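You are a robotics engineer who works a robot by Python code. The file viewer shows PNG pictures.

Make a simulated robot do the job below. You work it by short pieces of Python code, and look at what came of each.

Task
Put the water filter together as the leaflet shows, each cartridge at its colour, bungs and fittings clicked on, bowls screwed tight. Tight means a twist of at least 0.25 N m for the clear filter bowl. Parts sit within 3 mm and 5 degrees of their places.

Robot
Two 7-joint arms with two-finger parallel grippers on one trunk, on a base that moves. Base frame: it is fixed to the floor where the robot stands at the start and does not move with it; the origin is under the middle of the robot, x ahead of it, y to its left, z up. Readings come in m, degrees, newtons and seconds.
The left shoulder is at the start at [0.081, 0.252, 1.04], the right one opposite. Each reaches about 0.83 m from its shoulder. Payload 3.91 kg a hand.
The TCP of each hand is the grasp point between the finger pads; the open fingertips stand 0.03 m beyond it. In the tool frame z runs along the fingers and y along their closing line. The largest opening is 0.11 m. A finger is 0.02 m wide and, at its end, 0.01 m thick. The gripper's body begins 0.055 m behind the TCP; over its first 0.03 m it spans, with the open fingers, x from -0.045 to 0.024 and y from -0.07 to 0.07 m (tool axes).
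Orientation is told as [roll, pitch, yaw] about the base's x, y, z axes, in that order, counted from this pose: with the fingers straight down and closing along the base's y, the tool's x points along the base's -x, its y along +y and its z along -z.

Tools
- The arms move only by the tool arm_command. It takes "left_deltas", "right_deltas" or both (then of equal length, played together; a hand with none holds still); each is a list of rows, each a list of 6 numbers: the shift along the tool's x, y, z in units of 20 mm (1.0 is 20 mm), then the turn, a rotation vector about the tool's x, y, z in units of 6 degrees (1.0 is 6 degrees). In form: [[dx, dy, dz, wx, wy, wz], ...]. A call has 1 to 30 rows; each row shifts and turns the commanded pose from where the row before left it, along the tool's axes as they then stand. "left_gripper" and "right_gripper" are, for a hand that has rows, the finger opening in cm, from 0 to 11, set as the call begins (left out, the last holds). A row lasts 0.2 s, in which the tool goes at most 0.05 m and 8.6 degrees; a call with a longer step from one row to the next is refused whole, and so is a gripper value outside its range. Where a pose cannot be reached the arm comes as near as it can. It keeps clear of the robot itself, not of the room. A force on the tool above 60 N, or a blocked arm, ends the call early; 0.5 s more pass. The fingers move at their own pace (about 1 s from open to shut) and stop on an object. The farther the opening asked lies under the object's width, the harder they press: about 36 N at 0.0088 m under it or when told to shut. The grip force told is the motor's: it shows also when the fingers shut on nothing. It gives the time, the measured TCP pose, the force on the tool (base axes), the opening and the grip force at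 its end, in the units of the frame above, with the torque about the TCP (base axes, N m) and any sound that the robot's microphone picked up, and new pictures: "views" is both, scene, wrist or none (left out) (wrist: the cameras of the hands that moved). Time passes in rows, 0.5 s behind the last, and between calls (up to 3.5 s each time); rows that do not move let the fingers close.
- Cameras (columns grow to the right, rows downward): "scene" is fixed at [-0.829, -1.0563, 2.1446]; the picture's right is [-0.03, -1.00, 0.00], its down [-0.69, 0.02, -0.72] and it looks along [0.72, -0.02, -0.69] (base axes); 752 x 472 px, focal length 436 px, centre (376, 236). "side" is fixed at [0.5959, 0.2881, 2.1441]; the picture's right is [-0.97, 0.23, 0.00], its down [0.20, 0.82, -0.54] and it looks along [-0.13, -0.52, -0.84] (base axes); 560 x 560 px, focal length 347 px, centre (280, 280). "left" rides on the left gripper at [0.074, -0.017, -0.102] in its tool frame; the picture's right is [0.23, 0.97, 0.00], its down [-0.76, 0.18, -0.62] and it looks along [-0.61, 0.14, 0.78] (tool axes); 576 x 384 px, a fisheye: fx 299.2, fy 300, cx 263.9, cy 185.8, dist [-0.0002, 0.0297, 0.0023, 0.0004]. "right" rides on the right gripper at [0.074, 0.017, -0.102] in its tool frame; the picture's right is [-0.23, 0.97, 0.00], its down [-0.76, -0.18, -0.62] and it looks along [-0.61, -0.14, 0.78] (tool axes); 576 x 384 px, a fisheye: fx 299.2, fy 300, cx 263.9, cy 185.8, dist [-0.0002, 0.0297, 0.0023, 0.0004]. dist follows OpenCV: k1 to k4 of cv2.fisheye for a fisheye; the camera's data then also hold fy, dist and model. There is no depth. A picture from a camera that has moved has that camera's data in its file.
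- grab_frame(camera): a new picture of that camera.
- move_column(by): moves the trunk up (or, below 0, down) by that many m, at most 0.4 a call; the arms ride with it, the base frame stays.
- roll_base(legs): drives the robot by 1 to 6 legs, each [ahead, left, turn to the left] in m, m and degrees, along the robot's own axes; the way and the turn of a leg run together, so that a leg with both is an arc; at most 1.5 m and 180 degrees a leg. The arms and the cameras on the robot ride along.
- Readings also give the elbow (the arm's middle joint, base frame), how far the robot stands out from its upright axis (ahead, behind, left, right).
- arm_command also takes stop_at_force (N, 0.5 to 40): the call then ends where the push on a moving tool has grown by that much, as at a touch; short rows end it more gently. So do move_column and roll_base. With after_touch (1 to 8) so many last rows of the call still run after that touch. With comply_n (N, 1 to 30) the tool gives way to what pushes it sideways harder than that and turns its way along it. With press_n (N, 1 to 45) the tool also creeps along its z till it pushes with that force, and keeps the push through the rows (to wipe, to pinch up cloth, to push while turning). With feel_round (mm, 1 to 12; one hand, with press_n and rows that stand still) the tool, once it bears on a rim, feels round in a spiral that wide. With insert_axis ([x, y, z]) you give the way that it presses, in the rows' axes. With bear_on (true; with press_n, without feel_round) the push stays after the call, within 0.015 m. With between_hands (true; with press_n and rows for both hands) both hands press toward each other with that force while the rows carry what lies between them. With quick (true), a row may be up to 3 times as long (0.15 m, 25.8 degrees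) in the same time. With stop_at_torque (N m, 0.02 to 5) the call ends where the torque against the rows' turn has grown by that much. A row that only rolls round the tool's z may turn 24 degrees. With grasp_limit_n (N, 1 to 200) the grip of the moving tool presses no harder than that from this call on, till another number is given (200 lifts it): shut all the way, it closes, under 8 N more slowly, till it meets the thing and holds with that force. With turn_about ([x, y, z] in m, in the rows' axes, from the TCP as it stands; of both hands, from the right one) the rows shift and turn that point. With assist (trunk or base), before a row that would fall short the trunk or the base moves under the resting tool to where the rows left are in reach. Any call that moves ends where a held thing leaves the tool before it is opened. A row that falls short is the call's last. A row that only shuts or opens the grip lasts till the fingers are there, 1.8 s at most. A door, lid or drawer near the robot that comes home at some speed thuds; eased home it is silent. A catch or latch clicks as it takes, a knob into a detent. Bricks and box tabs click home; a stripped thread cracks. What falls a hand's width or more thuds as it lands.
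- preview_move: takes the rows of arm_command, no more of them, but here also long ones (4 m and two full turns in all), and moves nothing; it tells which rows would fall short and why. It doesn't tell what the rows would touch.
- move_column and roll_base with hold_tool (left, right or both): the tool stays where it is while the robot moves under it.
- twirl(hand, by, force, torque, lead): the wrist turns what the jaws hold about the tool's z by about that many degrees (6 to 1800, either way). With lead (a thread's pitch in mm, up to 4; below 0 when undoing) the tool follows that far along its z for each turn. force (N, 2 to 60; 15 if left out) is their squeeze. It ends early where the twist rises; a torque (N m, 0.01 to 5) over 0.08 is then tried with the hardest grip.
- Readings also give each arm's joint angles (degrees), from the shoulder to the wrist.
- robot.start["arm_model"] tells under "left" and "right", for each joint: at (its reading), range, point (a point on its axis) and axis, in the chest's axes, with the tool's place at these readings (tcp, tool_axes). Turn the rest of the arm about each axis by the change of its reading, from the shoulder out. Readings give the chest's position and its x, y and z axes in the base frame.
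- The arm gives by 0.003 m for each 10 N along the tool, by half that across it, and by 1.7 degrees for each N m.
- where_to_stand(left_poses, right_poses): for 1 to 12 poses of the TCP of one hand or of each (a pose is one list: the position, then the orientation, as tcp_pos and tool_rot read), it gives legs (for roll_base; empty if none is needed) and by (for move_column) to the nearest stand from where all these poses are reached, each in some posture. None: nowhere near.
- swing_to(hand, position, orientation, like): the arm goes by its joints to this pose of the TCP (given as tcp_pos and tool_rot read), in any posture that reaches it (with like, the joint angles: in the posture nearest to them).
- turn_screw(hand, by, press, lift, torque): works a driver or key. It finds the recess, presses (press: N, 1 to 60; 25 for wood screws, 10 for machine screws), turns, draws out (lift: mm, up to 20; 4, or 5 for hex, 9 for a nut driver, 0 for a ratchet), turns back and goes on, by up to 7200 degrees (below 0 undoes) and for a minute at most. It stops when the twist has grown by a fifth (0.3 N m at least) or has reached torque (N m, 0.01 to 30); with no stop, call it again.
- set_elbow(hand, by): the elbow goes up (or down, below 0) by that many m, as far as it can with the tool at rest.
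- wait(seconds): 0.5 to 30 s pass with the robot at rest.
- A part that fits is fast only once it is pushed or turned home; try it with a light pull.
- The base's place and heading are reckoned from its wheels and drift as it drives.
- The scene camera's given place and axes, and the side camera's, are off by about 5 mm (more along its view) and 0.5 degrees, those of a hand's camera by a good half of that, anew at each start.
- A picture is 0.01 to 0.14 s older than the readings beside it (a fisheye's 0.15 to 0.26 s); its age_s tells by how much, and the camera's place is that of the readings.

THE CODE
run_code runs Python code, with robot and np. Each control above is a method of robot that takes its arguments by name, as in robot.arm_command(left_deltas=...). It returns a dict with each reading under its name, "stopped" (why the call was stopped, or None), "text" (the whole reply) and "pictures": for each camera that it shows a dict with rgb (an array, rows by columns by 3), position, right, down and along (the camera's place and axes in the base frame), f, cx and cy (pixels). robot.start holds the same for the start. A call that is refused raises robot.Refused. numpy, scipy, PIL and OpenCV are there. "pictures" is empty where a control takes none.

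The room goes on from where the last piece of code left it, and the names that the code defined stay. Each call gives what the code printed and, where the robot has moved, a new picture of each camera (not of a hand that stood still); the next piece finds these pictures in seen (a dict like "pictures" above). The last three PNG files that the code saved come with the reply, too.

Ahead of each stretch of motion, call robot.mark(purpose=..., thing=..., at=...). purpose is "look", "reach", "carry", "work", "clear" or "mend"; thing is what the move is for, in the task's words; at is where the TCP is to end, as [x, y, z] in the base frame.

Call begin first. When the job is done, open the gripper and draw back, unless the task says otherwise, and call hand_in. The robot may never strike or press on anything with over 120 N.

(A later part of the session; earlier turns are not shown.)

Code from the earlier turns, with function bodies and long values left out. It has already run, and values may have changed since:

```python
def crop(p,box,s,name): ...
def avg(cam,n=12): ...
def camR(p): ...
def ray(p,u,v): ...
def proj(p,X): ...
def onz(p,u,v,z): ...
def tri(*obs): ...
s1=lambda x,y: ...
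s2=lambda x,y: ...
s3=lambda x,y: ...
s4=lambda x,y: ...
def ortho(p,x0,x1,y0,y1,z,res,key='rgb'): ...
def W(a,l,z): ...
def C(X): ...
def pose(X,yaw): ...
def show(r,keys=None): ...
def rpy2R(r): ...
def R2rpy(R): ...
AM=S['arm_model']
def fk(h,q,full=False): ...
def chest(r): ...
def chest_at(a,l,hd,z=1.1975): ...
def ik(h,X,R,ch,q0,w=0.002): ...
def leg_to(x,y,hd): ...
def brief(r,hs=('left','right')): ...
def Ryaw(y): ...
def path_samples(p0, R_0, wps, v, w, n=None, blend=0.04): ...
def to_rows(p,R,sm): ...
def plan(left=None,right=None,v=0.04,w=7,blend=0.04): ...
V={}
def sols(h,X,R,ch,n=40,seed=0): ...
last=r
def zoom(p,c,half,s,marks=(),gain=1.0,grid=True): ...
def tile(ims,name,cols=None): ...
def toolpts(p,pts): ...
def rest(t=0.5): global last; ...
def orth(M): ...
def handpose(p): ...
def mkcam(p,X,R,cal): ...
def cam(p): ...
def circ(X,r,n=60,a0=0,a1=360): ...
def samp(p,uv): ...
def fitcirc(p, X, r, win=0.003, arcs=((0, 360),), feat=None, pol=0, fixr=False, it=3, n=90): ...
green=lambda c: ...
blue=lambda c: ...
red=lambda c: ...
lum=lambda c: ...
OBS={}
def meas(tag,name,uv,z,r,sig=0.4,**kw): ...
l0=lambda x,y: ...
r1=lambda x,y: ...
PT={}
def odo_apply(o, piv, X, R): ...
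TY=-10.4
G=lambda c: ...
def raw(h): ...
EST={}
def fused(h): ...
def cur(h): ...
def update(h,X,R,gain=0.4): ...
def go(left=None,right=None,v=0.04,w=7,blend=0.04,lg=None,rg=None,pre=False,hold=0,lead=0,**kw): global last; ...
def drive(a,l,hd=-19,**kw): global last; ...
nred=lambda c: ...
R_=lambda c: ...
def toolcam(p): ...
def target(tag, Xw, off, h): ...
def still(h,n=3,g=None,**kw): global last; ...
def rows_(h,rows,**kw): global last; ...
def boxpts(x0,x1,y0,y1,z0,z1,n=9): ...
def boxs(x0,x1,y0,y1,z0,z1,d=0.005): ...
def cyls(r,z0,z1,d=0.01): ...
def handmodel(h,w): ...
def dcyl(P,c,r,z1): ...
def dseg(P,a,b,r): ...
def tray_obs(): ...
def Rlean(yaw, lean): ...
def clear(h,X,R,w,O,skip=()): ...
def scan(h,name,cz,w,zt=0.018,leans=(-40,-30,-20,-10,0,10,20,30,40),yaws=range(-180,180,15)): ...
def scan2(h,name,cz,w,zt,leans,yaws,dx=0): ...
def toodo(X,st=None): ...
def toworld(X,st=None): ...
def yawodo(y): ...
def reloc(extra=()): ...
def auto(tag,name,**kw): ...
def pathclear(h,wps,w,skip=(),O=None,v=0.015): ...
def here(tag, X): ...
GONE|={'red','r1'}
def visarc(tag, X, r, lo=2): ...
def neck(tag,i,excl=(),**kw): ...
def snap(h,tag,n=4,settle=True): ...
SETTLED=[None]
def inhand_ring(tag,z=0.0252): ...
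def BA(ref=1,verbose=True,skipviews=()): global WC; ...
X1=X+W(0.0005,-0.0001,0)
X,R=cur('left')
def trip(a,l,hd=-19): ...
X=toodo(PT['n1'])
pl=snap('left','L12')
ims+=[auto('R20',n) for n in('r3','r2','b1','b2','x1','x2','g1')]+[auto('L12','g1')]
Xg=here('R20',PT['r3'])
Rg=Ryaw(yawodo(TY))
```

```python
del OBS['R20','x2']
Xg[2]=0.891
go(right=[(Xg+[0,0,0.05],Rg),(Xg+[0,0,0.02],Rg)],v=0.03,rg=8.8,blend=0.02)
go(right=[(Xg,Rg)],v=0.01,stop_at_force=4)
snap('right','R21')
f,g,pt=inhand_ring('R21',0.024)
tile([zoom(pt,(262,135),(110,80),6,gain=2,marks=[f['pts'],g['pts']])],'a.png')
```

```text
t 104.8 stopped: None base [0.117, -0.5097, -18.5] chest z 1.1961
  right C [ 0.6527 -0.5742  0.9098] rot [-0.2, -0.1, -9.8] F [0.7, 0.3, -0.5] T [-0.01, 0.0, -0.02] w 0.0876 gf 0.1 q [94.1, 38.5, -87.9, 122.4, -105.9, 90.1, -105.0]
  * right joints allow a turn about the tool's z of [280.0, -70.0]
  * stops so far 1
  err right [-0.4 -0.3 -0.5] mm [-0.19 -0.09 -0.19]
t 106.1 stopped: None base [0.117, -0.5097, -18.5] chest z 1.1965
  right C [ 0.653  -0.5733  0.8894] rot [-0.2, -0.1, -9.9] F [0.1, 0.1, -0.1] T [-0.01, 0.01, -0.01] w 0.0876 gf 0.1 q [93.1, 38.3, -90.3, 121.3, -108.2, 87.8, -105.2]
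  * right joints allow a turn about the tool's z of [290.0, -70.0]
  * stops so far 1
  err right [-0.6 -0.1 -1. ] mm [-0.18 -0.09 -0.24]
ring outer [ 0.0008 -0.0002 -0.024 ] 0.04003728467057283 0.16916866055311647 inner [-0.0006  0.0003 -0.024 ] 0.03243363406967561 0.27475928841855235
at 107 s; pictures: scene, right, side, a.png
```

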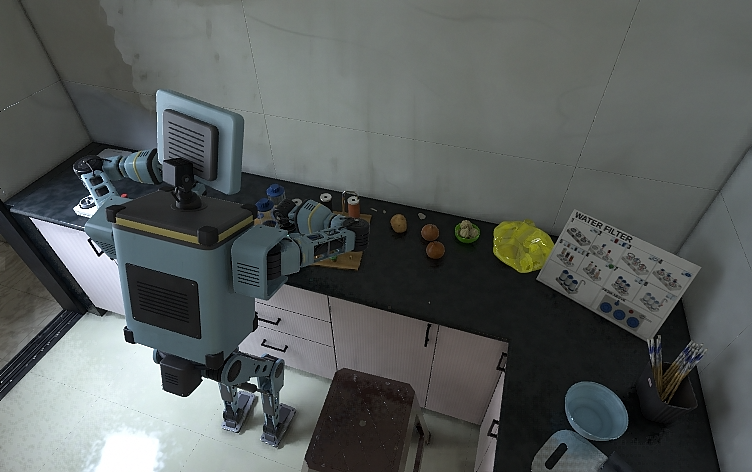

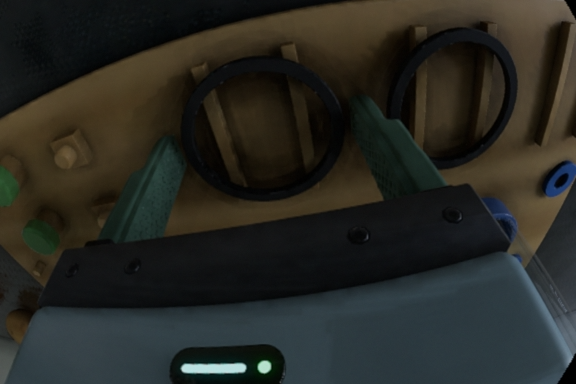

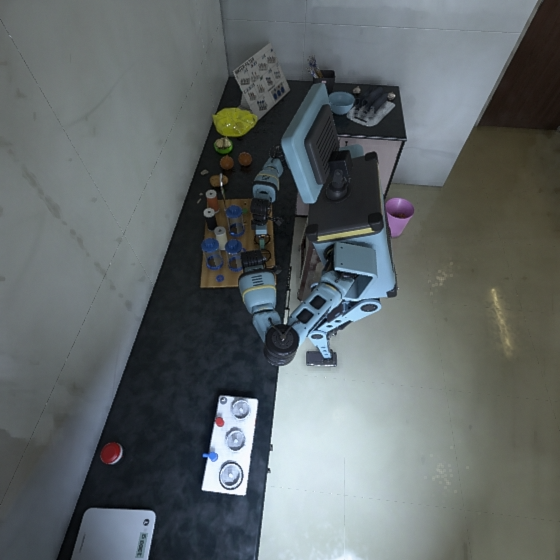

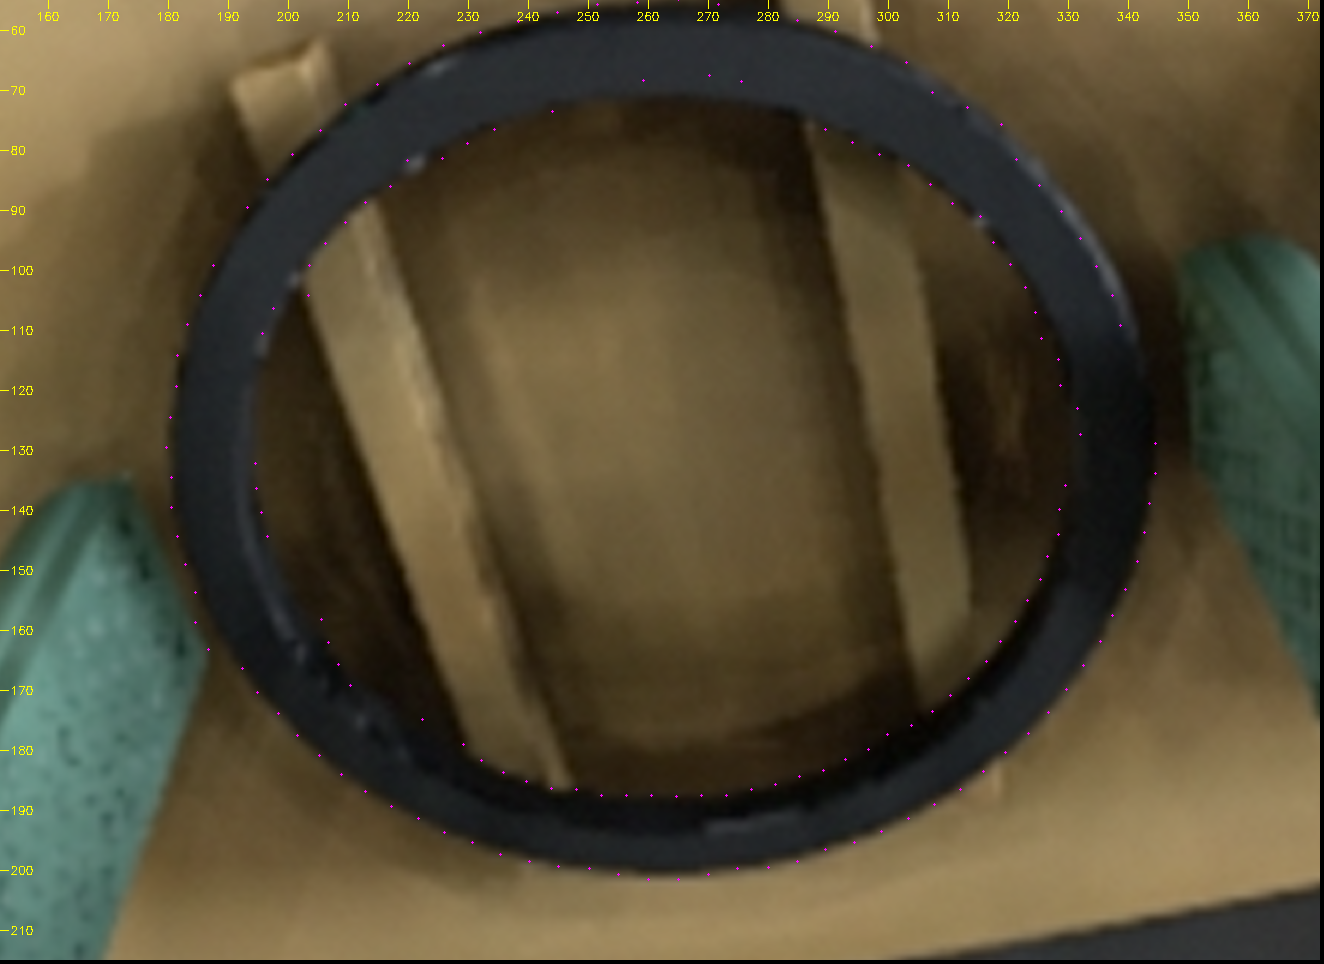

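```python
still('right',6,g=0,grasp_limit_n=12)
assert 0.07<last['right_grip_width']<0.082
GONE|={'r3'}
robot.mark(purpose='reach',thing='O-rings',at=[float(x) for x in W(0.638,-0.474,0.891)])
X,R=cur('right'); Rg=Ryaw(yawodo(TY)); Xl=toodo(PT['r2']); Xl[2]=0.94
Rw=[(X+[0,0,0.05],R),(W(0.65,-0.71,1.06),Ryaw(-19))]
Lw=[(W(0.63,-0.38,1.0),Rg),(Xl+[0,0,0.02],Rg),(Xl,Rg)]
print(pathclear('right',Rw,0.078),pathclear('left',Lw,0.088))
r=go(left=Lw,right=Rw,pre=True,v=0.03,blend=0.02); assert 'short' not in r['text']
go(left=Lw,right=Rw,v=0.03,blend=0.02,lg=8.8)
pl=snap('left','L13'); pr=snap('right','R22')
tile([auto('L13','r2',win=0.003)],'a.png')
```

```text
t 108.8 stopped: None base [0.117, -0.5097, -18.5] chest z 1.1965
  right C [ 0.6529 -0.5734  0.8892] rot [-0.2, 0.0, -9.5] F [0.4, 0.3, -0.8] T [-0.05, 0.0, -0.01] w 0.0773 gf 9.4 q [93.1, 38.3, -90.3, 121.3, -108.2, 87.7, -105.6]
  * left_mean force [-0.11, 0.13, 0.0]
  * right_mean force [-0.03, -0.08, 0.13]
  * right joints allow a turn about the tool's z of [290.0, -70.0]
  * stops so far 1
((0.0111, 'r2'), (0.0999, 'bowl3')) ((0.0385, 'bowl1'), (0.0385, 'bowl1'))
13 rows: every row is in reach
t 112.0 stopped: None base [0.117, -0.5097, -18.5] chest z 1.1985
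  left C [ 0.6366 -0.4756  0.9407] rot [0.2, 0.1, -9.5] F [0.2, 0.3, 0.0] T [0.01, -0.02, 0.0] w 0.0878 gf 0.0 q [109.5, 8.0, -99.1, 106.6, -93.9, 81.6, -72.2]
  right C [ 0.6508 -0.7102  1.0583] rot [0.2, 0.2, -19.1] F [-0.6, -0.2, 0.2] T [-0.01, 0.0, -0.01] w 0.0773 gf 9.9 q [107.1, 62.6, -74.0, 128.2, -83.2, 101.0, -113.4]
  * left joints allow a turn about the tool's z of [100.0, -240.0]
  * right joints allow a turn about the tool's z of [280.0, -60.0]
  * stops so far 1
  err left [-0.5 -0.1  0.9] mm [0.17 0.05 0.06]
  err right [ 0.9 -0.3 -1. ] mm [ 0.25  0.13 -0.04]
L13 r2 C [ 0.6375 -0.4744  0.8667] r 0.0396 med 0.18 n 81
at 113 s; pictures: scene, right, left, side, a.png
```

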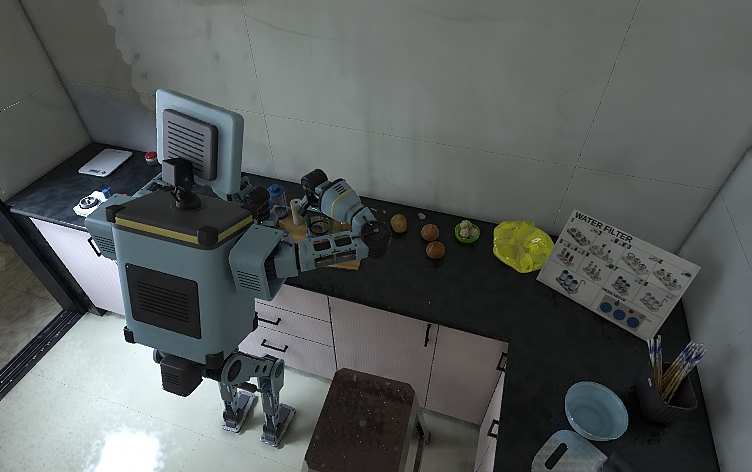

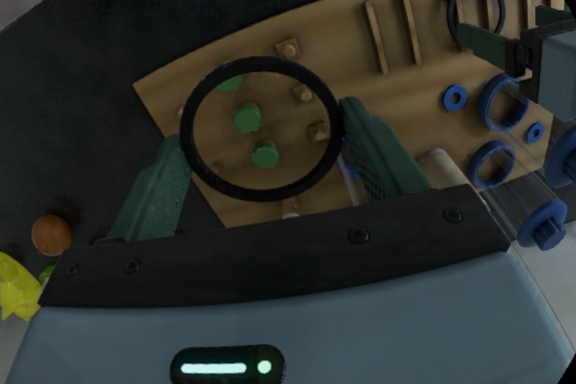

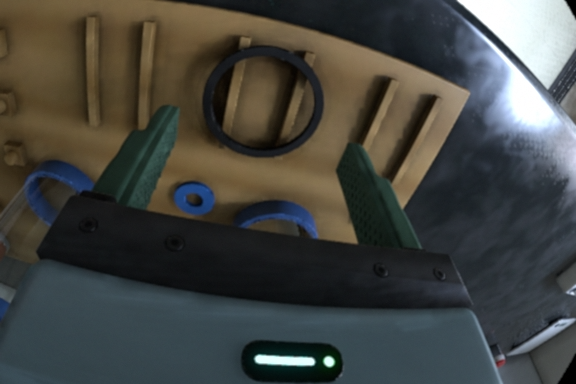

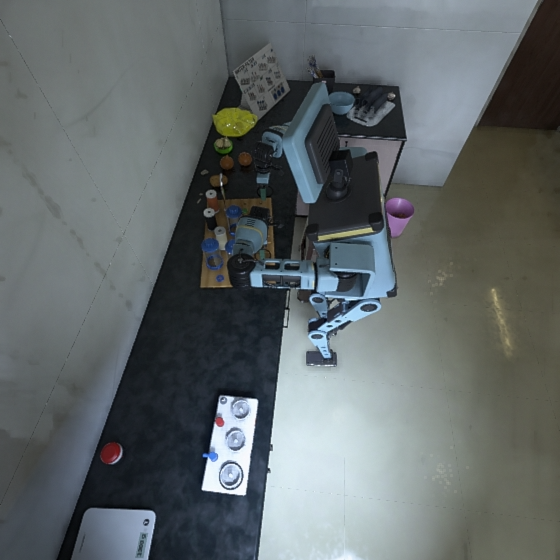

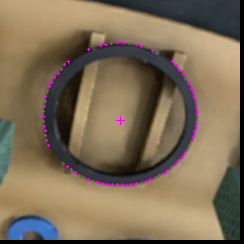

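```python
def local(tag,name,z=None):
    # the measured centre of 'name' in view tag, in my running estimate's frame
    p=cam(tag); X=onz(p,*OBS[tag,name][:2],PT[name][2] if z is None else z); X0,R_0=cur(p['hand']); return X0+R_0@(p['R'].T@(X-p['tcp']))
Xg=local('L13','r2'); Xg[2]=0.891
go(left=[(Xg+[0,0,0.02],Rg),(Xg,Rg)],v=0.015,blend=0.01,stop_at_force=4)
assert not last['stopped']
still('left',6,g=0,grasp_limit_n=12)
assert 0.07<last['left_grip_width']<0.082
snap('left','L14',settle=False); GONE|={'r2'}
robot.mark(purpose='carry',thing='O-rings',at=[float(x) for x in W(0.62,0.305,0.922)])
X,R=cur('left')
go(left=[(X+[0,0,0.05],R),(W(0.62,-0.28,1.0),Ryaw(-19))],v=0.035,blend=0.02)
trip(0.275,0.14)
pl=snap('left','L15'); pr=snap('right','R23')
```

```text
t 114.9 stopped: None base [0.117, -0.5097, -18.5] chest z 1.1985
  left C [ 0.639  -0.4747  0.8904] rot [0.2, 0.0, -9.5] F [-0.1, 0.6, -0.2] T [-0.01, 0.0, -0.01] w 0.0878 gf 0.0 q [105.0, 7.4, -103.1, 104.1, -99.1, 78.2, -72.8]
  * left joints allow a turn about the tool's z of [100.0, -260.0]
  * stops so far 1
  err left [ 1.   0.3 -0.1] mm [ 0.16 -0.    0.04]
t 117.2 stopped: None base [0.117, -0.5097, -18.5] chest z 1.1985
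  left C [ 0.6375 -0.476   0.891 ] rot [0.2, 0.0, -9.5] F [0.4, 0.2, 0.4] T [0.0, -0.01, -0.02] w 0.0775 gf 9.7 q [105.0, 7.3, -103.1, 103.9, -99.1, 78.2, -72.8]
  * left_mean force [-0.19, 0.15, 0.05]
  * right_mean force [-0.11, -0.12, -0.23]
  * left joints allow a turn about the tool's z of [100.0, -260.0]
  * stops so far 1
t 119.5 stopped: None base [0.117, -0.5097, -18.5] chest z 1.1985
  left C [ 0.6196 -0.2811  0.9994] rot [-0.2, 0.0, -18.8] F [0.4, -0.1, 1.2] T [-0.01, 0.0, -0.01] w 0.0775 gf 10.2 q [117.2, 44.8, -97.0, 132.6, -88.4, 84.8, -92.8]
  * left joints allow a turn about the tool's z of [80.0, -260.0]
  * stops so far 1
  err left [-0.7 -0.7 -1.2] mm [-0.24  0.06  0.2 ]
leg [ 0.001  0.584 -0.5  ]
t 124.9 stopped: None base [0.2925, 0.0347, -18.4] chest z 1.1978
  left C [0.6155 0.2899 0.9997] rot [-0.3, -0.1, -18.7] F [0.4, -0.5, 0.2] T [-0.01, 0.0, 0.03] w 0.0775 gf 10.1 q [117.2, 44.7, -97.0, 132.5, -88.4, 84.8, -92.8]
  right C [ 0.6457 -0.1397  1.0587] rot [0.1, 0.1, -19.1] F [0.2, 0.3, 0.6] T [-0.02, -0.04, 0.01] w 0.0773 gf 10.0 q [107.1, 62.5, -74.0, 128.2, -83.2, 101.0, -113.4]
  * stops so far 1
at 126 s; pictures: scene, right, left, side
```

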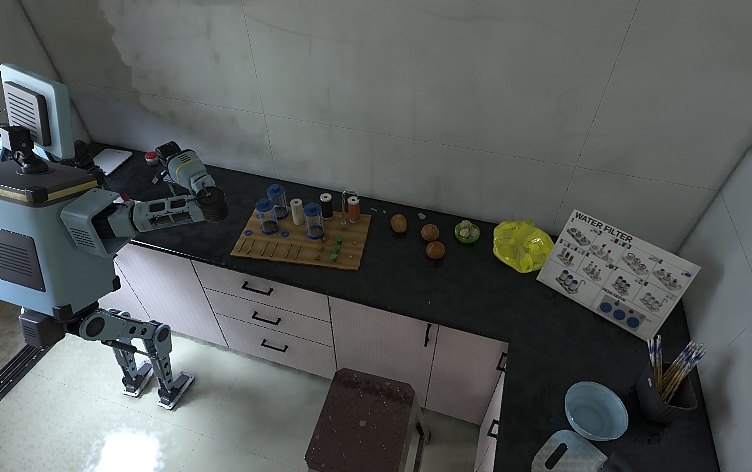

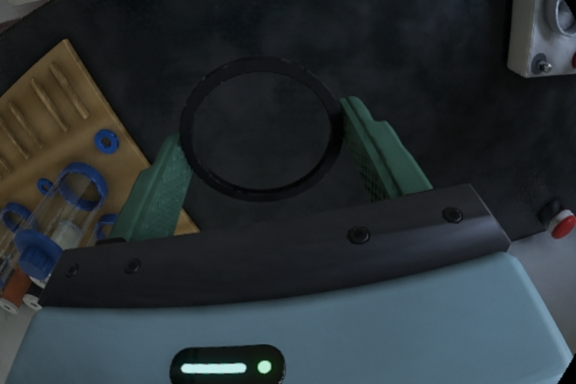

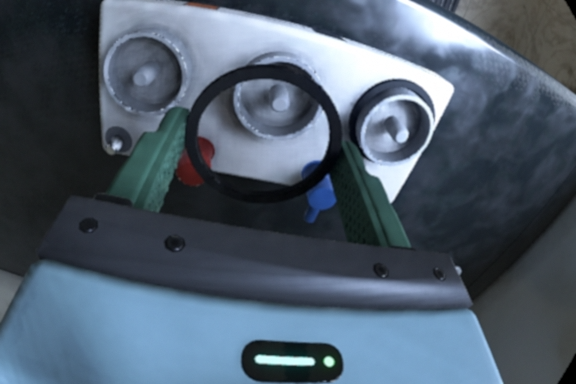

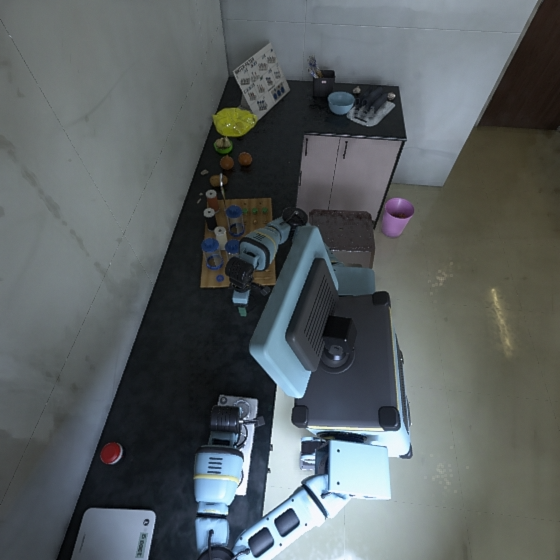

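```python
reloc([('L15','p3',143,78),('L15','p2',280,103),('L15','p1',401,136)])
ims=[neck('L15',3),neck('L15',1),neck('L15',2,excl=[(100,260)])]
reloc()
f,g,pt=inhand_ring('L14',0.0245)
offL=np.array([-(f['X'][0]+g['X'][0])/2,(f['X'][1]+g['X'][1])/2,0.0245])
d=np.abs(V['L15']['rgbf']-V['L14']['rgbf'])
tile(ims+[zoom(V['L15'],(262,135),(90,75),2.5,marks=[f['pts'],g['pts']],grid=False)],'a.png')
N=local('L15','n2'); print(C(N),C(toodo(PT['n2'])),offL)
```

```text
ODO 6 [ 0.0064  0.0109 -0.0127] res [('L15', 'p3', [-2.8, -0.2]), ('L15', 'p2', [0.6, 0.4]), ('L15', 'p1', [1.4, 0.4])]
L15 n3 C [0.6174 0.204  0.9073] r 0.0283 med 0.18 n 142
L15 n1 C [0.6168 0.3995 0.9074] r 0.0283 med 0.18 n 134
L15 n2 C [0.6175 0.302  0.9073] r 0.0281 med 0.18 n 80
ODO 6 [ 0.0057  0.0126 -0.0153] res [('L15', 'n3', [-0.2, 0.1]), ('L15', 'n1', [0.2, 0.3]), ('L15', 'n2', [0.0, -0.3])]
ring outer [-0.0007 -0.0001 -0.0245] 0.03978817308849721 0.27079008520886766 inner [-0.0019 -0.0002 -0.0245] 0.032203085954976514 0.2697053204311767
[0.6175 0.302  0.9073] [0.6173 0.3019 0.9073] [ 0.0013 -0.0001  0.0245]
at 126 s; pictures: a.png
```

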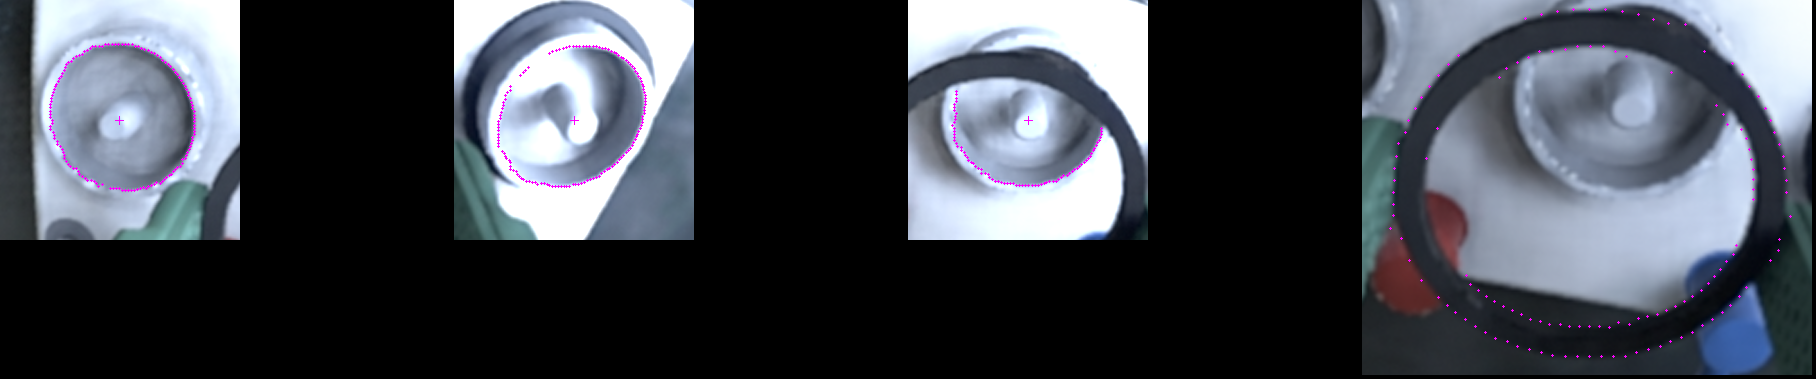

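```python
def place_ring(h,i,off,tag,other=None):
    R=Ryaw(-19.5); N=toodo(PT['n%d'%i]); Gt=N-R@off
    go(**{h:[(Gt+[0,0,0.04],R),(Gt+[0,0,0.013],R)]},v=0.025,blend=0.02)
    return ring_check(h,i,off,tag)
def ring_check(h,i,off,tag):
    p=snap(h,tag); N=toodo(PT['n%d'%i])
    fo=fitcirc(p,N,0.032,win=0.002,feat=lum,pol=0,arcs=((-110,110),)); e=fo['X']-(p['tcp']+p['R']@off); print('neck-ring',(C(e)*1000).round(1),fo['r'],fo['med'])
    tile([zoom(p,(262,125),(90,80),4,marks=[fo['pts']])],'a.png'); return e,fo
def ring_down(h,e,tag):
    X,R=cur(h); X1=X+[e[0],e[1],0]; X2=X1.copy(); X2[2]=0.917
    go(**{h:[(X1-[0,0,0.004],R),(X2,R)]},v=0.004,blend=0.002,stop_at_force=4)
    p=snap(h,tag); tile([zoom(p,(262,135),(100,80),4.5)],'b.png')
e,fo=place_ring('left',2,offL,'L16')
assert np.linalg.norm(e[:2])<0.002 and abs(fo['r']-0.032)<0.0006
ring_down('left',e*0.8,'L17')
```

```text
t 127.1 stopped: None base [0.2924, 0.0345, -18.4] chest z 1.1978
  left C [0.6185 0.3007 0.9446] rot [-0.2, 0.1, -19.1] F [-0.3, -0.1, -0.1] T [0.0, 0.01, 0.0] w 0.0775 gf 10.1 q [110.6, 46.3, -101.3, 131.4, -97.7, 81.3, -95.0]
  * left joints allow a turn about the tool's z of [70.0, -270.0]
  * stops so far 1
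  err left [-0.1 -0.7 -0.4] mm [-0.18  0.13  0.35]
neck-ring [ -0.3   0.3 -12.8] 0.031884549104150735 0.12262682921157508
t 129.9 stopped: stopped in row 9 (left hand): the force on the tool changed by as much as was asked; the commanded pose now lies on the row's line, as far along as the tool got base [0.2924, 0.0345, -18.4] chest z 1.1977
  left C [0.6169 0.3017 0.923 ] rot [-0.1, 0.0, -19.1] F [0.5, -0.9, 0.6] T [-0.01, 0.0, -0.03] w 0.0775 gf 10.1 q [107.9, 46.0, -102.8, 130.6, -101.4, 80.0, -94.8]
  * left joints allow a turn about the tool's z of [80.0, -270.0]
  * stops so far 1
  * stopped in row 9 (left hand) the force on the tool changed by as much as was asked; the commanded pose now lies on the row's line, as far along as the tool got
  err left [-0.9  0.1  5.7] mm [-0.06  0.02  0.2 ]
at 130 s; pictures: scene, left, side, a.png, b.png
```

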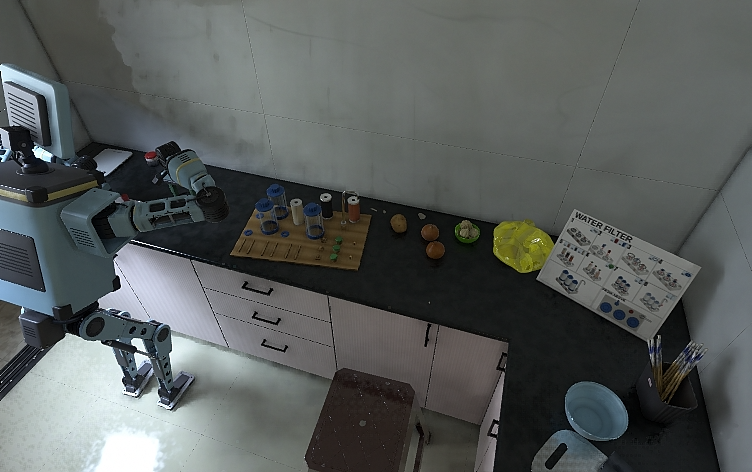

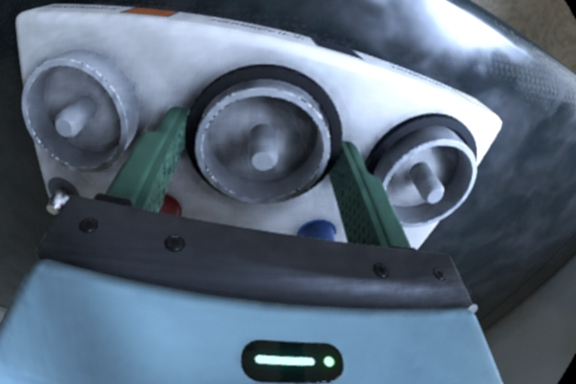

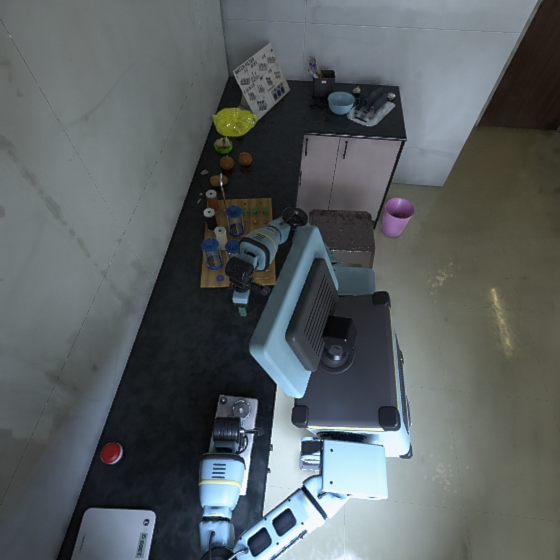

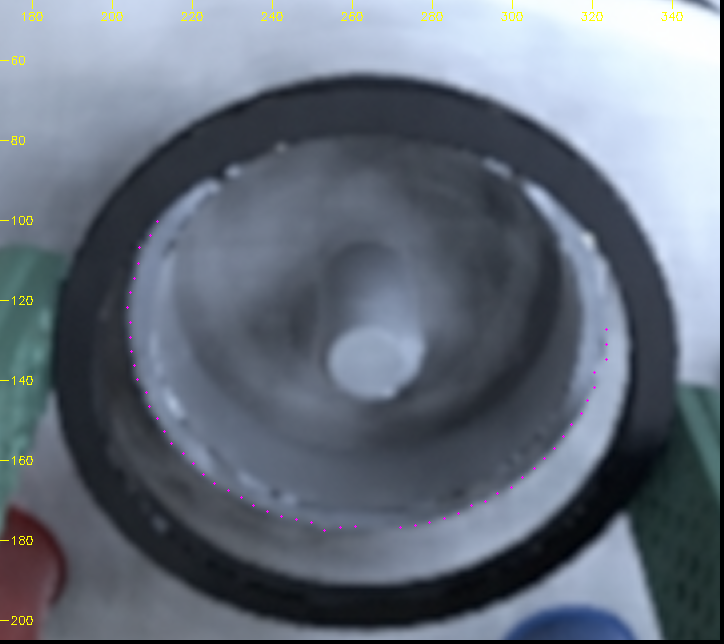

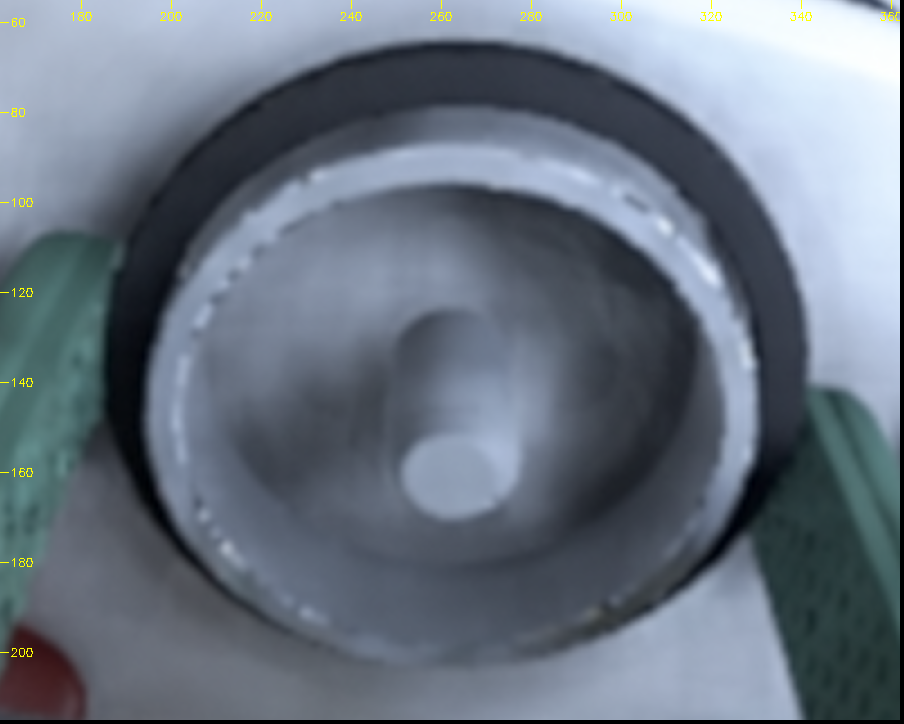

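```python
def gasket_pose(c,R,lean,ztray,fwd=0.0015):
    # the lowest pad corner 0.8 mm over the tray, a little behind the gasket's centre
    if abs(lean)<1: return np.r_[c[:2],ztray+0.0308]
    s=np.sign(lean); hdir=R[:,2].copy(); hdir[2]=0; hdir/=np.linalg.norm(hdir)
    f=min(0.01,0.0015/np.tan(np.radians(abs(lean))))
    return np.r_[c[:2],ztray+0.0008]-hdir*f-R@np.array([s*0.01,0,0.03])
def scan3(h,name,leans,yaws,w=0.044):
    O=tray_obs(); c=PT[name]; O={k:v for k,v in O.items() if k!=name and np.linalg.norm((PT[k]-c)[:2])<0.25}
    print(name,h,leans)
    for y in yaws:
        row=[clear(h,gasket_pose(c,Rlean(y-19,ln),ln,0.856),Rlean(y-19,ln),w,O) for ln in leans]
        if max(row)[0]>0.007: print('%5d'%y,'  '.join('%3.0f %-5s'%(a*1000,k) for a,k in row))
LE=(-30,-20,-10,0,10,15,20,25,30)
scan3('left','g1',LE,range(-180,180,15)); scan3('left','g2',LE,range(-180,180,15)); scan3('left','g3',LE,range(-180,180,10)); scan3('right','g3',LE,range(-180,180,10))
```

```text
g1 left (-30, -20, -10, 0, 10, 15, 20, 25, 30)
 -180  19 bowl1   19 bowl1    8 bowl1   -4 bowl1  -17 bowl1  -19 bowl1  -19 bowl1  -19 bowl1  -19 bowl1
 -165  17 bowl1    6 bowl1   -2 bowl1   -7 bowl1   -8 bowl1   -8 bowl1   -8 bowl1   -8 bowl1   -8 bowl1
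 -120 -12 bowl1  -12 bowl1  -12 bowl1  -12 bowl1  -10 bowl1   -8 bowl1   -4 bowl1    2 bowl1    8 bowl1
 -105 -25 bowl1  -25 bowl1  -25 bowl1  -18 bowl1   -5 bowl1   -0 bowl1    6 bowl1   14 bowl1   20 bowl1
  -90 -35 bowl1  -36 bowl1  -24 bowl1   -6 bowl1    8 bowl1   14 bowl1   21 bowl1   26 bowl1   26 bowl1
  -75 -36 bowl1  -28 bowl1  -14 bowl1    5 bowl1   19 bowl1   25 bowl1   32 bowl1   33 bowl1   34 bowl1
  -60 -37 bowl1  -26 bowl1  -10 bowl1   10 bowl1   24 bowl1   30 bowl1   37 bowl1   40 bowl1   40 bowl1
  -45 -37 bowl1  -26 bowl1  -12 bowl1    9 bowl1   23 bowl1   28 bowl1   35 bowl1   37 bowl1   37 bowl1
  -30 -35 bowl1  -32 bowl1  -18 bowl1    1 bowl1   15 bowl1   21 bowl1   28 bowl1   30 bowl1   30 bowl1
  -15 -35 bowl1  -35 bowl1  -29 bowl1  -12 bowl1    2 bowl1    7 bowl1   14 bowl1   22 bowl1   23 bowl1
    0 -19 bowl1  -19 bowl1  -19 bowl1  -17 bowl1   -9 bowl1   -5 bowl1    1 bowl1    8 bowl1   16 bowl1
   45   9 bowl1    1 bowl1   -3 bowl1   -4 bowl1   -4 bowl1   -4 bowl1   -4 bowl1   -4 bowl1   -4 bowl1
   60  17 bowl1    8 bowl1    2 bowl1   -7 bowl1  -12 bowl1  -12 bowl1  -12 bowl1  -12 bowl1  -12 bowl1
   75  19 bowl1    5 bowl1   -5 bowl1   -6 bowl1  -16 bowl1  -22 bowl1  -25 bowl1  -25 bowl1  -25 bowl1
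   90  22 bowl1    3 bowl1   -6 bowl1  -18 bowl1  -24 bowl1  -24 bowl1  -20 bowl1  -28 bowl1  -36 bowl1
  105  27 bowl1    9 bowl1  -11 bowl1  -18 bowl1  -31 bowl1  -36 bowl1  -36 bowl1  -30 bowl1  -33 bowl1
  120  30 bowl1   10 bowl1   -6 bowl1  -18 bowl1  -32 bowl1  -34 bowl1  -35 bowl1  -34 bowl1  -35 bowl1
  135  30 bowl1   10 bowl1   -3 bowl1  -18 bowl1  -25 bowl1  -26 bowl1  -26 bowl1  -30 bowl1  -37 bowl1
  150  30 bowl1   14 bowl1   -1 bowl1   -2 bowl1   -4 bowl1  -11 bowl1  -18 bowl1  -24 bowl1  -31 bowl2
  165  23 bowl1   23 bowl1   18 bowl1    9 bowl1  -11 bowl1  -18 bowl1  -26 bowl1  -31 bowl1  -35 bowl1
g2 left (-30, -20, -10, 0, 10, 15, 20, 25, 30)
 -120 -34 bowl1  -24 bowl2  -23 bowl2  -22 bowl2  -12 bowl2   -8 bowl2   -2 bowl2    6 bowl2   14 bowl2
 -105 -38 bowl1  -37 bowl2  -30 bowl2  -14 bowl2    0 bowl2    6 bowl2   12 bowl2   19 bowl2   20 bowl2
  -90 -36 bowl1  -33 bowl1  -21 bowl2   -2 bowl2   12 bowl2   18 bowl2   25 bowl2   27 bowl2   27 bowl2
  -75 -37 bowl2  -29 bowl2  -18 bowl1  -10 bowl1    1 bowl1    5 bowl1   12 bowl1   19 bowl1   27 bowl1
  -60 -36 bowl2  -28 bowl2  -14 bowl2   -4 bowl1   -2 bowl1   -0 bowl1    3 bowl1    8 bowl1   14 bowl1
   45  14 bowl2    4 bowl2   -5 bowl2  -19 bowl1  -33 bowl1  -35 bowl1  -35 bowl1  -37 bowl1  -35 bowl1
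   60  15 bowl2    3 bowl2   -4 bowl2  -18 bowl1  -32 bowl1  -32 bowl1  -32 bowl1  -33 bowl1  -32 bowl1
   75  19 bowl2    0 bowl2   -7 bowl2  -18 bowl2  -19 bowl2  -20 bowl2  -26 bowl2  -33 bowl2  -36 bowl2
   90  23 bowl2    2 bowl2  -17 bowl2  -18 bowl2  -30 bowl2  -35 bowl2  -29 bowl2  -27 bowl2  -33 bowl2
  105  27 bowl2    9 bowl2  -11 bowl2  -18 bowl2  -31 bowl2  -35 bowl2  -35 bowl2  -32 bowl2  -33 bowl2
  120  26 bowl1    9 bowl2  -10 bowl2  -18 bowl2  -31 bowl2  -34 bowl2  -34 bowl2  -32 bowl2  -32 bowl2
  135  14 bowl1    7 bowl1   -3 bowl2  -11 bowl2  -12 bowl2  -16 bowl2  -22 bowl2  -28 bowl2  -32 bowl2
g3 left (-30, -20, -10, 0, 10, 15, 20, 25, 30)
 -140   9 bowl1   -9 bowl1   -9 bowl1  -18 bowl1  -22 bowl2  -27 bowl2  -33 bowl1  -37 bowl1  -37 bowl1
 -130  14 bowl1   -9 bowl1  -17 bowl1  -18 bowl1  -28 bowl1  -24 bowl1  -26 bowl1  -34 bowl1  -36 bowl1
   40 -36 bowl1  -36 bowl1  -36 bowl1  -22 bowl1   -8 bowl1   -2 bowl1    4 bowl1    9 bowl1    9 bowl1
   50 -36 bowl1  -36 bowl1  -31 bowl1  -14 bowl1   -0 bowl1    5 bowl1   12 cream   14 bowl1   14 bowl1
   60 -34 bowl1  -34 bowl1  -26 bowl1   -9 bowl1    6 bowl1    9 cream    7 bowl3    3 bowl3    2 bowl3
g3 right (-30, -20, -10, 0, 10, 15, 20, 25, 30)
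 -140   9 bowl1   10 bowl1    6 bowl1   -3 bowl2  -22 bowl2  -29 bowl2  -36 bowl2  -37 bowl1  -37 bowl1
 -130  14 bowl1    8 bowl1   -4 bowl1   -7 bowl2  -26 bowl2  -32 bowl2  -34 bowl2  -34 bowl2  -36 bowl1
   40 -36 bowl1  -36 bowl1  -36 bowl1  -22 bowl1   -8 bowl1   -2 bowl1    4 bowl1    9 bowl1    9 bowl1
   50 -36 bowl1  -36 bowl1  -31 bowl1  -14 bowl1   -0 bowl1    5 bowl1   12 cream   14 bowl1   14 bowl1
   60 -34 bowl1  -34 bowl1  -26 bowl1   -9 bowl1    6 bowl1    9 cream    7 bowl3    3 bowl3    2 bowl3
   70 -35 bowl1  -36 bowl1  -23 bowl1   -5 bowl1    9 bowl1   12 cream    5 bowl3   -2 bowl3   -8 bowl3
   80 -36 bowl1  -36 bowl1  -22 bowl1   -4 bowl1   10 bowl1   13 cream    8 bowl3   -0 bowl3   -8 bowl3
at 130 s; pictures: none, as the robot has not moved
```

```python
def armclear(h,q,ch,O):
    _,_,P,_=fk(h,q,True); P=ch[0]+P@ch[1].T; el,wr,sh=P[3],P[5],P[1]
    S_=[(el+(wr-el)*t,0.068 if t>0.35 else 0.062) for t in np.linspace(0,0.85,14)]+[(sh+(el-sh)*t,0.06) for t in np.linspace(0.4,1,6)]
    X=np.array([a for a,_ in S_]); r=np.array([b for _,b in S_])
    return min((round(float((fn(X)-r).min()),3),k) for k,fn in O.items())
Q0={'left':np.array([110,35,-98,120,-95,82,-85.]),'right':np.array([100,55,-90,118,-105,80,-120.])}
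def check(h,X,R,stand,w,skip=(),q0=None):
    ch=chest_at(*stand); best=None
    for q7 in(-140,-60,40,130):
        q0_=Q0[h].copy(); q0_[6]=q7; q,e,ea=ik(h,X,R,ch,q0_); rg=np.array(AM[h]['range']); m=np.min(np.minimum(q-rg[:,0],rg[:,1]-q))
        if best is None or (e+ea*0.002,-m)<(best[1]+best[2]*0.002-1e-4,0): best=(q,e,ea,m)
    q,e,ea,m=best; O=tray_obs()
    print(h,stand,'q',q.round(0),'err %.4f %.1f margin %.0f'%(e,ea,m),'hand',clear(h,X,R,w,O,skip),'arm',armclear(h,q,ch,O))
for y,ln in((50,20),(55,17),(60,15),(70,14),(-135,-27)):
    R=Rlean(y-19,ln); print(y,ln,end=' '); check('right',gasket_pose(PT['g3'],R,ln,0.856),R,(0.275,-0.48,-19),0.044,('g3',))
R=Rlean(-55-19,0); check('left',gasket_pose(PT['g1'],R,0,0.856),R,(0.275,-0.48,-19),0.044,('g1',))
R=Rlean(-50-19,0); check('left',gasket_pose(PT['g1'],R,0,0.856),R,(0.275,-0.48,-19),0.044,('g1',))
for y,ln in((110,-24),(-75,22)):
    R=Rlean(y-19,ln); check('left',gasket_pose(PT['g2'],R,ln,0.856),R,(0.275,-0.45,-19),0.044,('g2',))
R=Rlean(-90-19,13); check('right',gasket_pose(PT['g2'],R,13,0.856),R,(0.275,-0.2,-19),0.044,('g2',))
```

```text
50 20 right (0.275, -0.48, -19) q [  94.   26.  -93.  109. -119.   69. -144.] err 0.0000 0.0 margin 28 hand (0.0119, 'cream') arm (0.031, 'bowl3')
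55 17 right (0.275, -0.48, -19) q [  95.   25.  -93.  107. -114.   70. -151.] err 0.0000 0.0 margin 21 hand (0.0086, 'cream') arm (0.027, 'bowl3')
60 15 right (0.275, -0.48, -19) q [  96.   24.  -93.  105. -111.   71. -157.] err 0.0000 0.0 margin 15 hand (0.0091, 'cream') arm (0.024, 'bowl3')
70 14 right (0.275, -0.48, -19) q [  97.   24.  -93.  103. -107.   71. -169.] err 0.0000 0.0 margin 3 hand (0.0123, 'cream') arm (0.019, 'bowl3')
-135 -27 right (0.275, -0.48, -19) q [  52.   15.  -47.  114. -149.   94.   14.] err 0.0000 0.0 margin 15 hand (0.0116, 'bowl1') arm (0.038, 'bowl3')
left (0.275, -0.48, -19) q [ 105.   36. -103.  114. -101.   77. -155.] err 0.0000 0.0 margin 17 hand (0.0104, 'bowl1') arm (0.069, 'bowl1')
left (0.275, -0.48, -19) q [ 105.   36. -103.  114. -102.   77. -150.] err 0.0000 0.0 margin 22 hand (0.01, 'bowl1') arm (0.069, 'bowl1')
left (0.275, -0.45, -19) q [  91.   38.  -85.   96. -101.   61.  -13.] err 0.0000 0.0 margin 48 hand (0.0159, 'bowl2') arm (0.108, 'bowl1')
left (0.275, -0.45, -19) q [ 94.  37. -88.  94. -97.  62. 161.] err 0.0000 0.0 margin 11 hand (0.0145, 'bowl1') arm (0.106, 'bowl1')
right (0.275, -0.2, -19) q [  93.   22.  -85.   84. -112.   98.  -29.] err 0.0000 0.0 margin 17 hand (0.0153, 'bowl2') arm (0.002, 'bowl1')
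at 130 s; pictures: none, as the robot has not moved
```

```python
f,g,pt=inhand_ring('R22',0.0232)
f,g,pt=inhand_ring('R21',0.0232) if f['med']>0.5 else (f,g,pt)
offR=np.array([-(f['X'][0]+g['X'][0])/2,(f['X'][1]+g['X'][1])/2,0.0232]); print(offR)
X,R=cur('left'); Rr=Ryaw(-19.5); Gt=toodo(PT['n3'])-Rr@offR
robot.mark(purpose='carry',thing='O-ring',at=[float(x) for x in Gt-[0,0,0.008]])
Lw=[(X+[0,0,0.05],R),(W(0.66,0.44,1.04),Ryaw(-35))]
Rw=[(W(0.63,0.12,1.0),Rr),(Gt+[0,0,0.04],Rr),(Gt+[0,0,0.013],Rr)]
r=go(left=Lw,right=Rw,pre=True,v=0.035,blend=0.02); assert 'short' not in r['text']
go(left=Lw,right=Rw,v=0.035,blend=0.02,lg=8.9,lead=2)
e,fo=ring_check('right',3,offR,'R24')
snap('left','L18')
```

```text
ring outer [ 0.0006 -0.0007 -0.0232] 0.03991067483150369 0.2528029649622385 inner [-0.0006 -0.0004 -0.0232] 0.03238267226877333 0.18811715621526448
[-0.     -0.0006  0.0232]
13 rows: every row is in reach
t 134.1 stopped: None base [0.2924, 0.0345, -18.4] chest z 1.1977
  left C [0.6613 0.4405 1.0386] rot [-0.1, 0.2, -35.5] F [0.0, 0.1, -0.2] T [-0.03, 0.02, 0.0] w 0.0895 gf 0.1 q [121.1, 67.6, -94.7, 123.7, -83.7, 91.9, -140.9]
  right C [0.617  0.2035 0.9448] rot [-0.1, -0.3, -19.6] F [0.3, -0.3, 0.1] T [0.01, 0.0, -0.02] w 0.0773 gf 10.0 q [99.8, 1.9, -89.8, 102.7, -100.9, 92.3, -78.4]
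  * left joints allow a turn about the tool's z of [30.0, -310.0]
  * right joints allow a turn about the tool's z of [260.0, -90.0]
  * stops so far 1
  err left [ 1.4  0.5 -1.1] mm [-0.04  0.24 -0.48]
  err right [-1.   0.1  1.6] mm [-0.12 -0.19 -0.05]
neck-ring [  1.   -1.  -14.1] 0.03208356284824894 0.12728401694860753
at 135 s; pictures: scene, right, left, side, a.png
```

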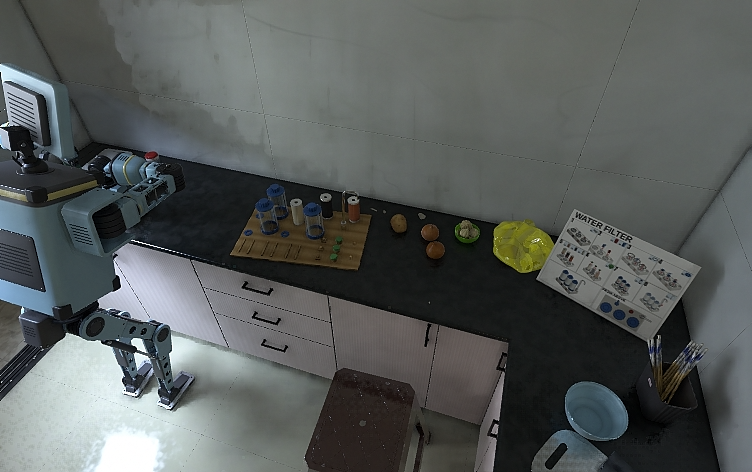

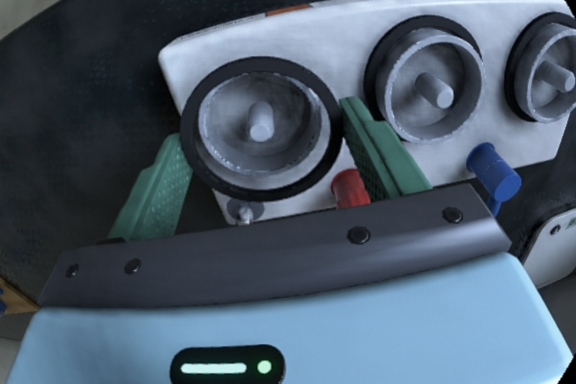

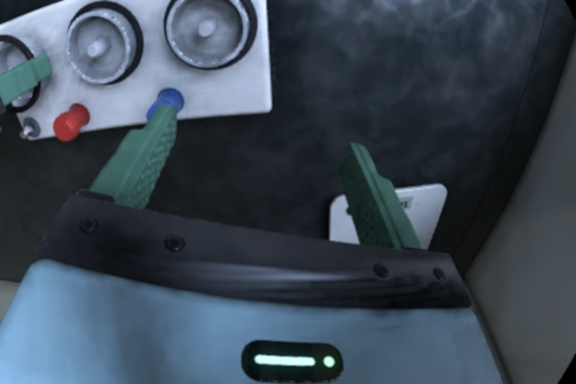

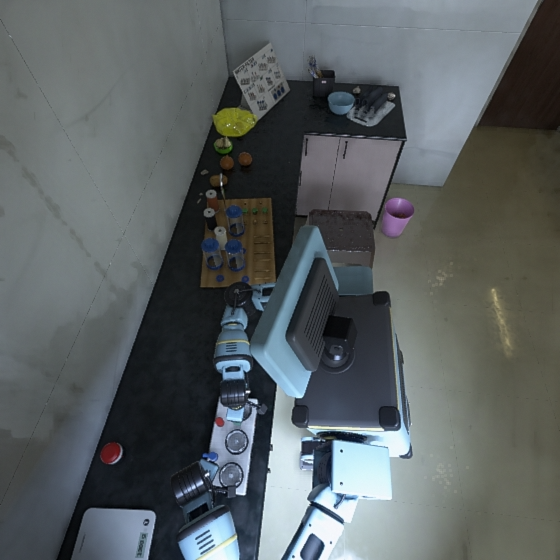

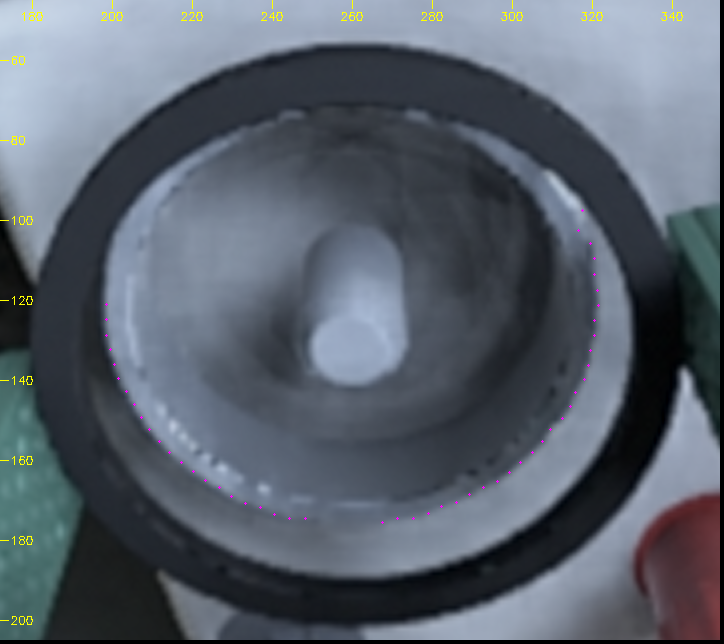

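```python
OBS['R24','n3']=(*fo['uv'],0.6)
ims=[neck('R24',2),neck('L18',1),neck('L18',2),neck('L17',3),neck('L17',1)]
ring_down('right',e*0.9,'R25')
tile(ims,'a.png')
```

```text
R24 n2 C [0.6171 0.302  0.9073] r 0.0288 med 0.13 n 144
L18 n1 C [0.6164 0.3992 0.9074] r 0.0281 med 0.17 n 93
L18 n2 C [0.6169 0.3017 0.9073] r 0.0282 med 0.15 n 140
L17 n3 C [0.6168 0.2033 0.9073] r 0.0285 med 0.16 n 127
L17 n1 C [0.6158 0.3999 0.9074] r 0.0285 med 0.18 n 115
t 136.9 stopped: stopped in row 9 (right hand): the force on the tool changed by as much as was asked; the commanded pose now lies on the row's line, as far along as the tool got base [0.2924, 0.0346, -18.4] chest z 1.1976
  right C [0.6181 0.2038 0.9213] rot [-0.1, -0.2, -19.6] F [0.2, 0.0, 0.1] T [0.0, -0.02, -0.01] w 0.0773 gf 9.6 q [98.1, 2.2, -91.8, 101.9, -103.1, 90.4, -79.0]
  * right joints allow a turn about the tool's z of [260.0, -90.0]
  * stops so far 1
  * stopped in row 9 (right hand) the force on the tool changed by as much as was asked; the commanded pose now lies on the row's line, as far along as the tool got
  err right [-0.2 -0.3  4.5] mm [-0.06 -0.04  0.03]
at 137 s; pictures: scene, right, side, b.png, a.png
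```

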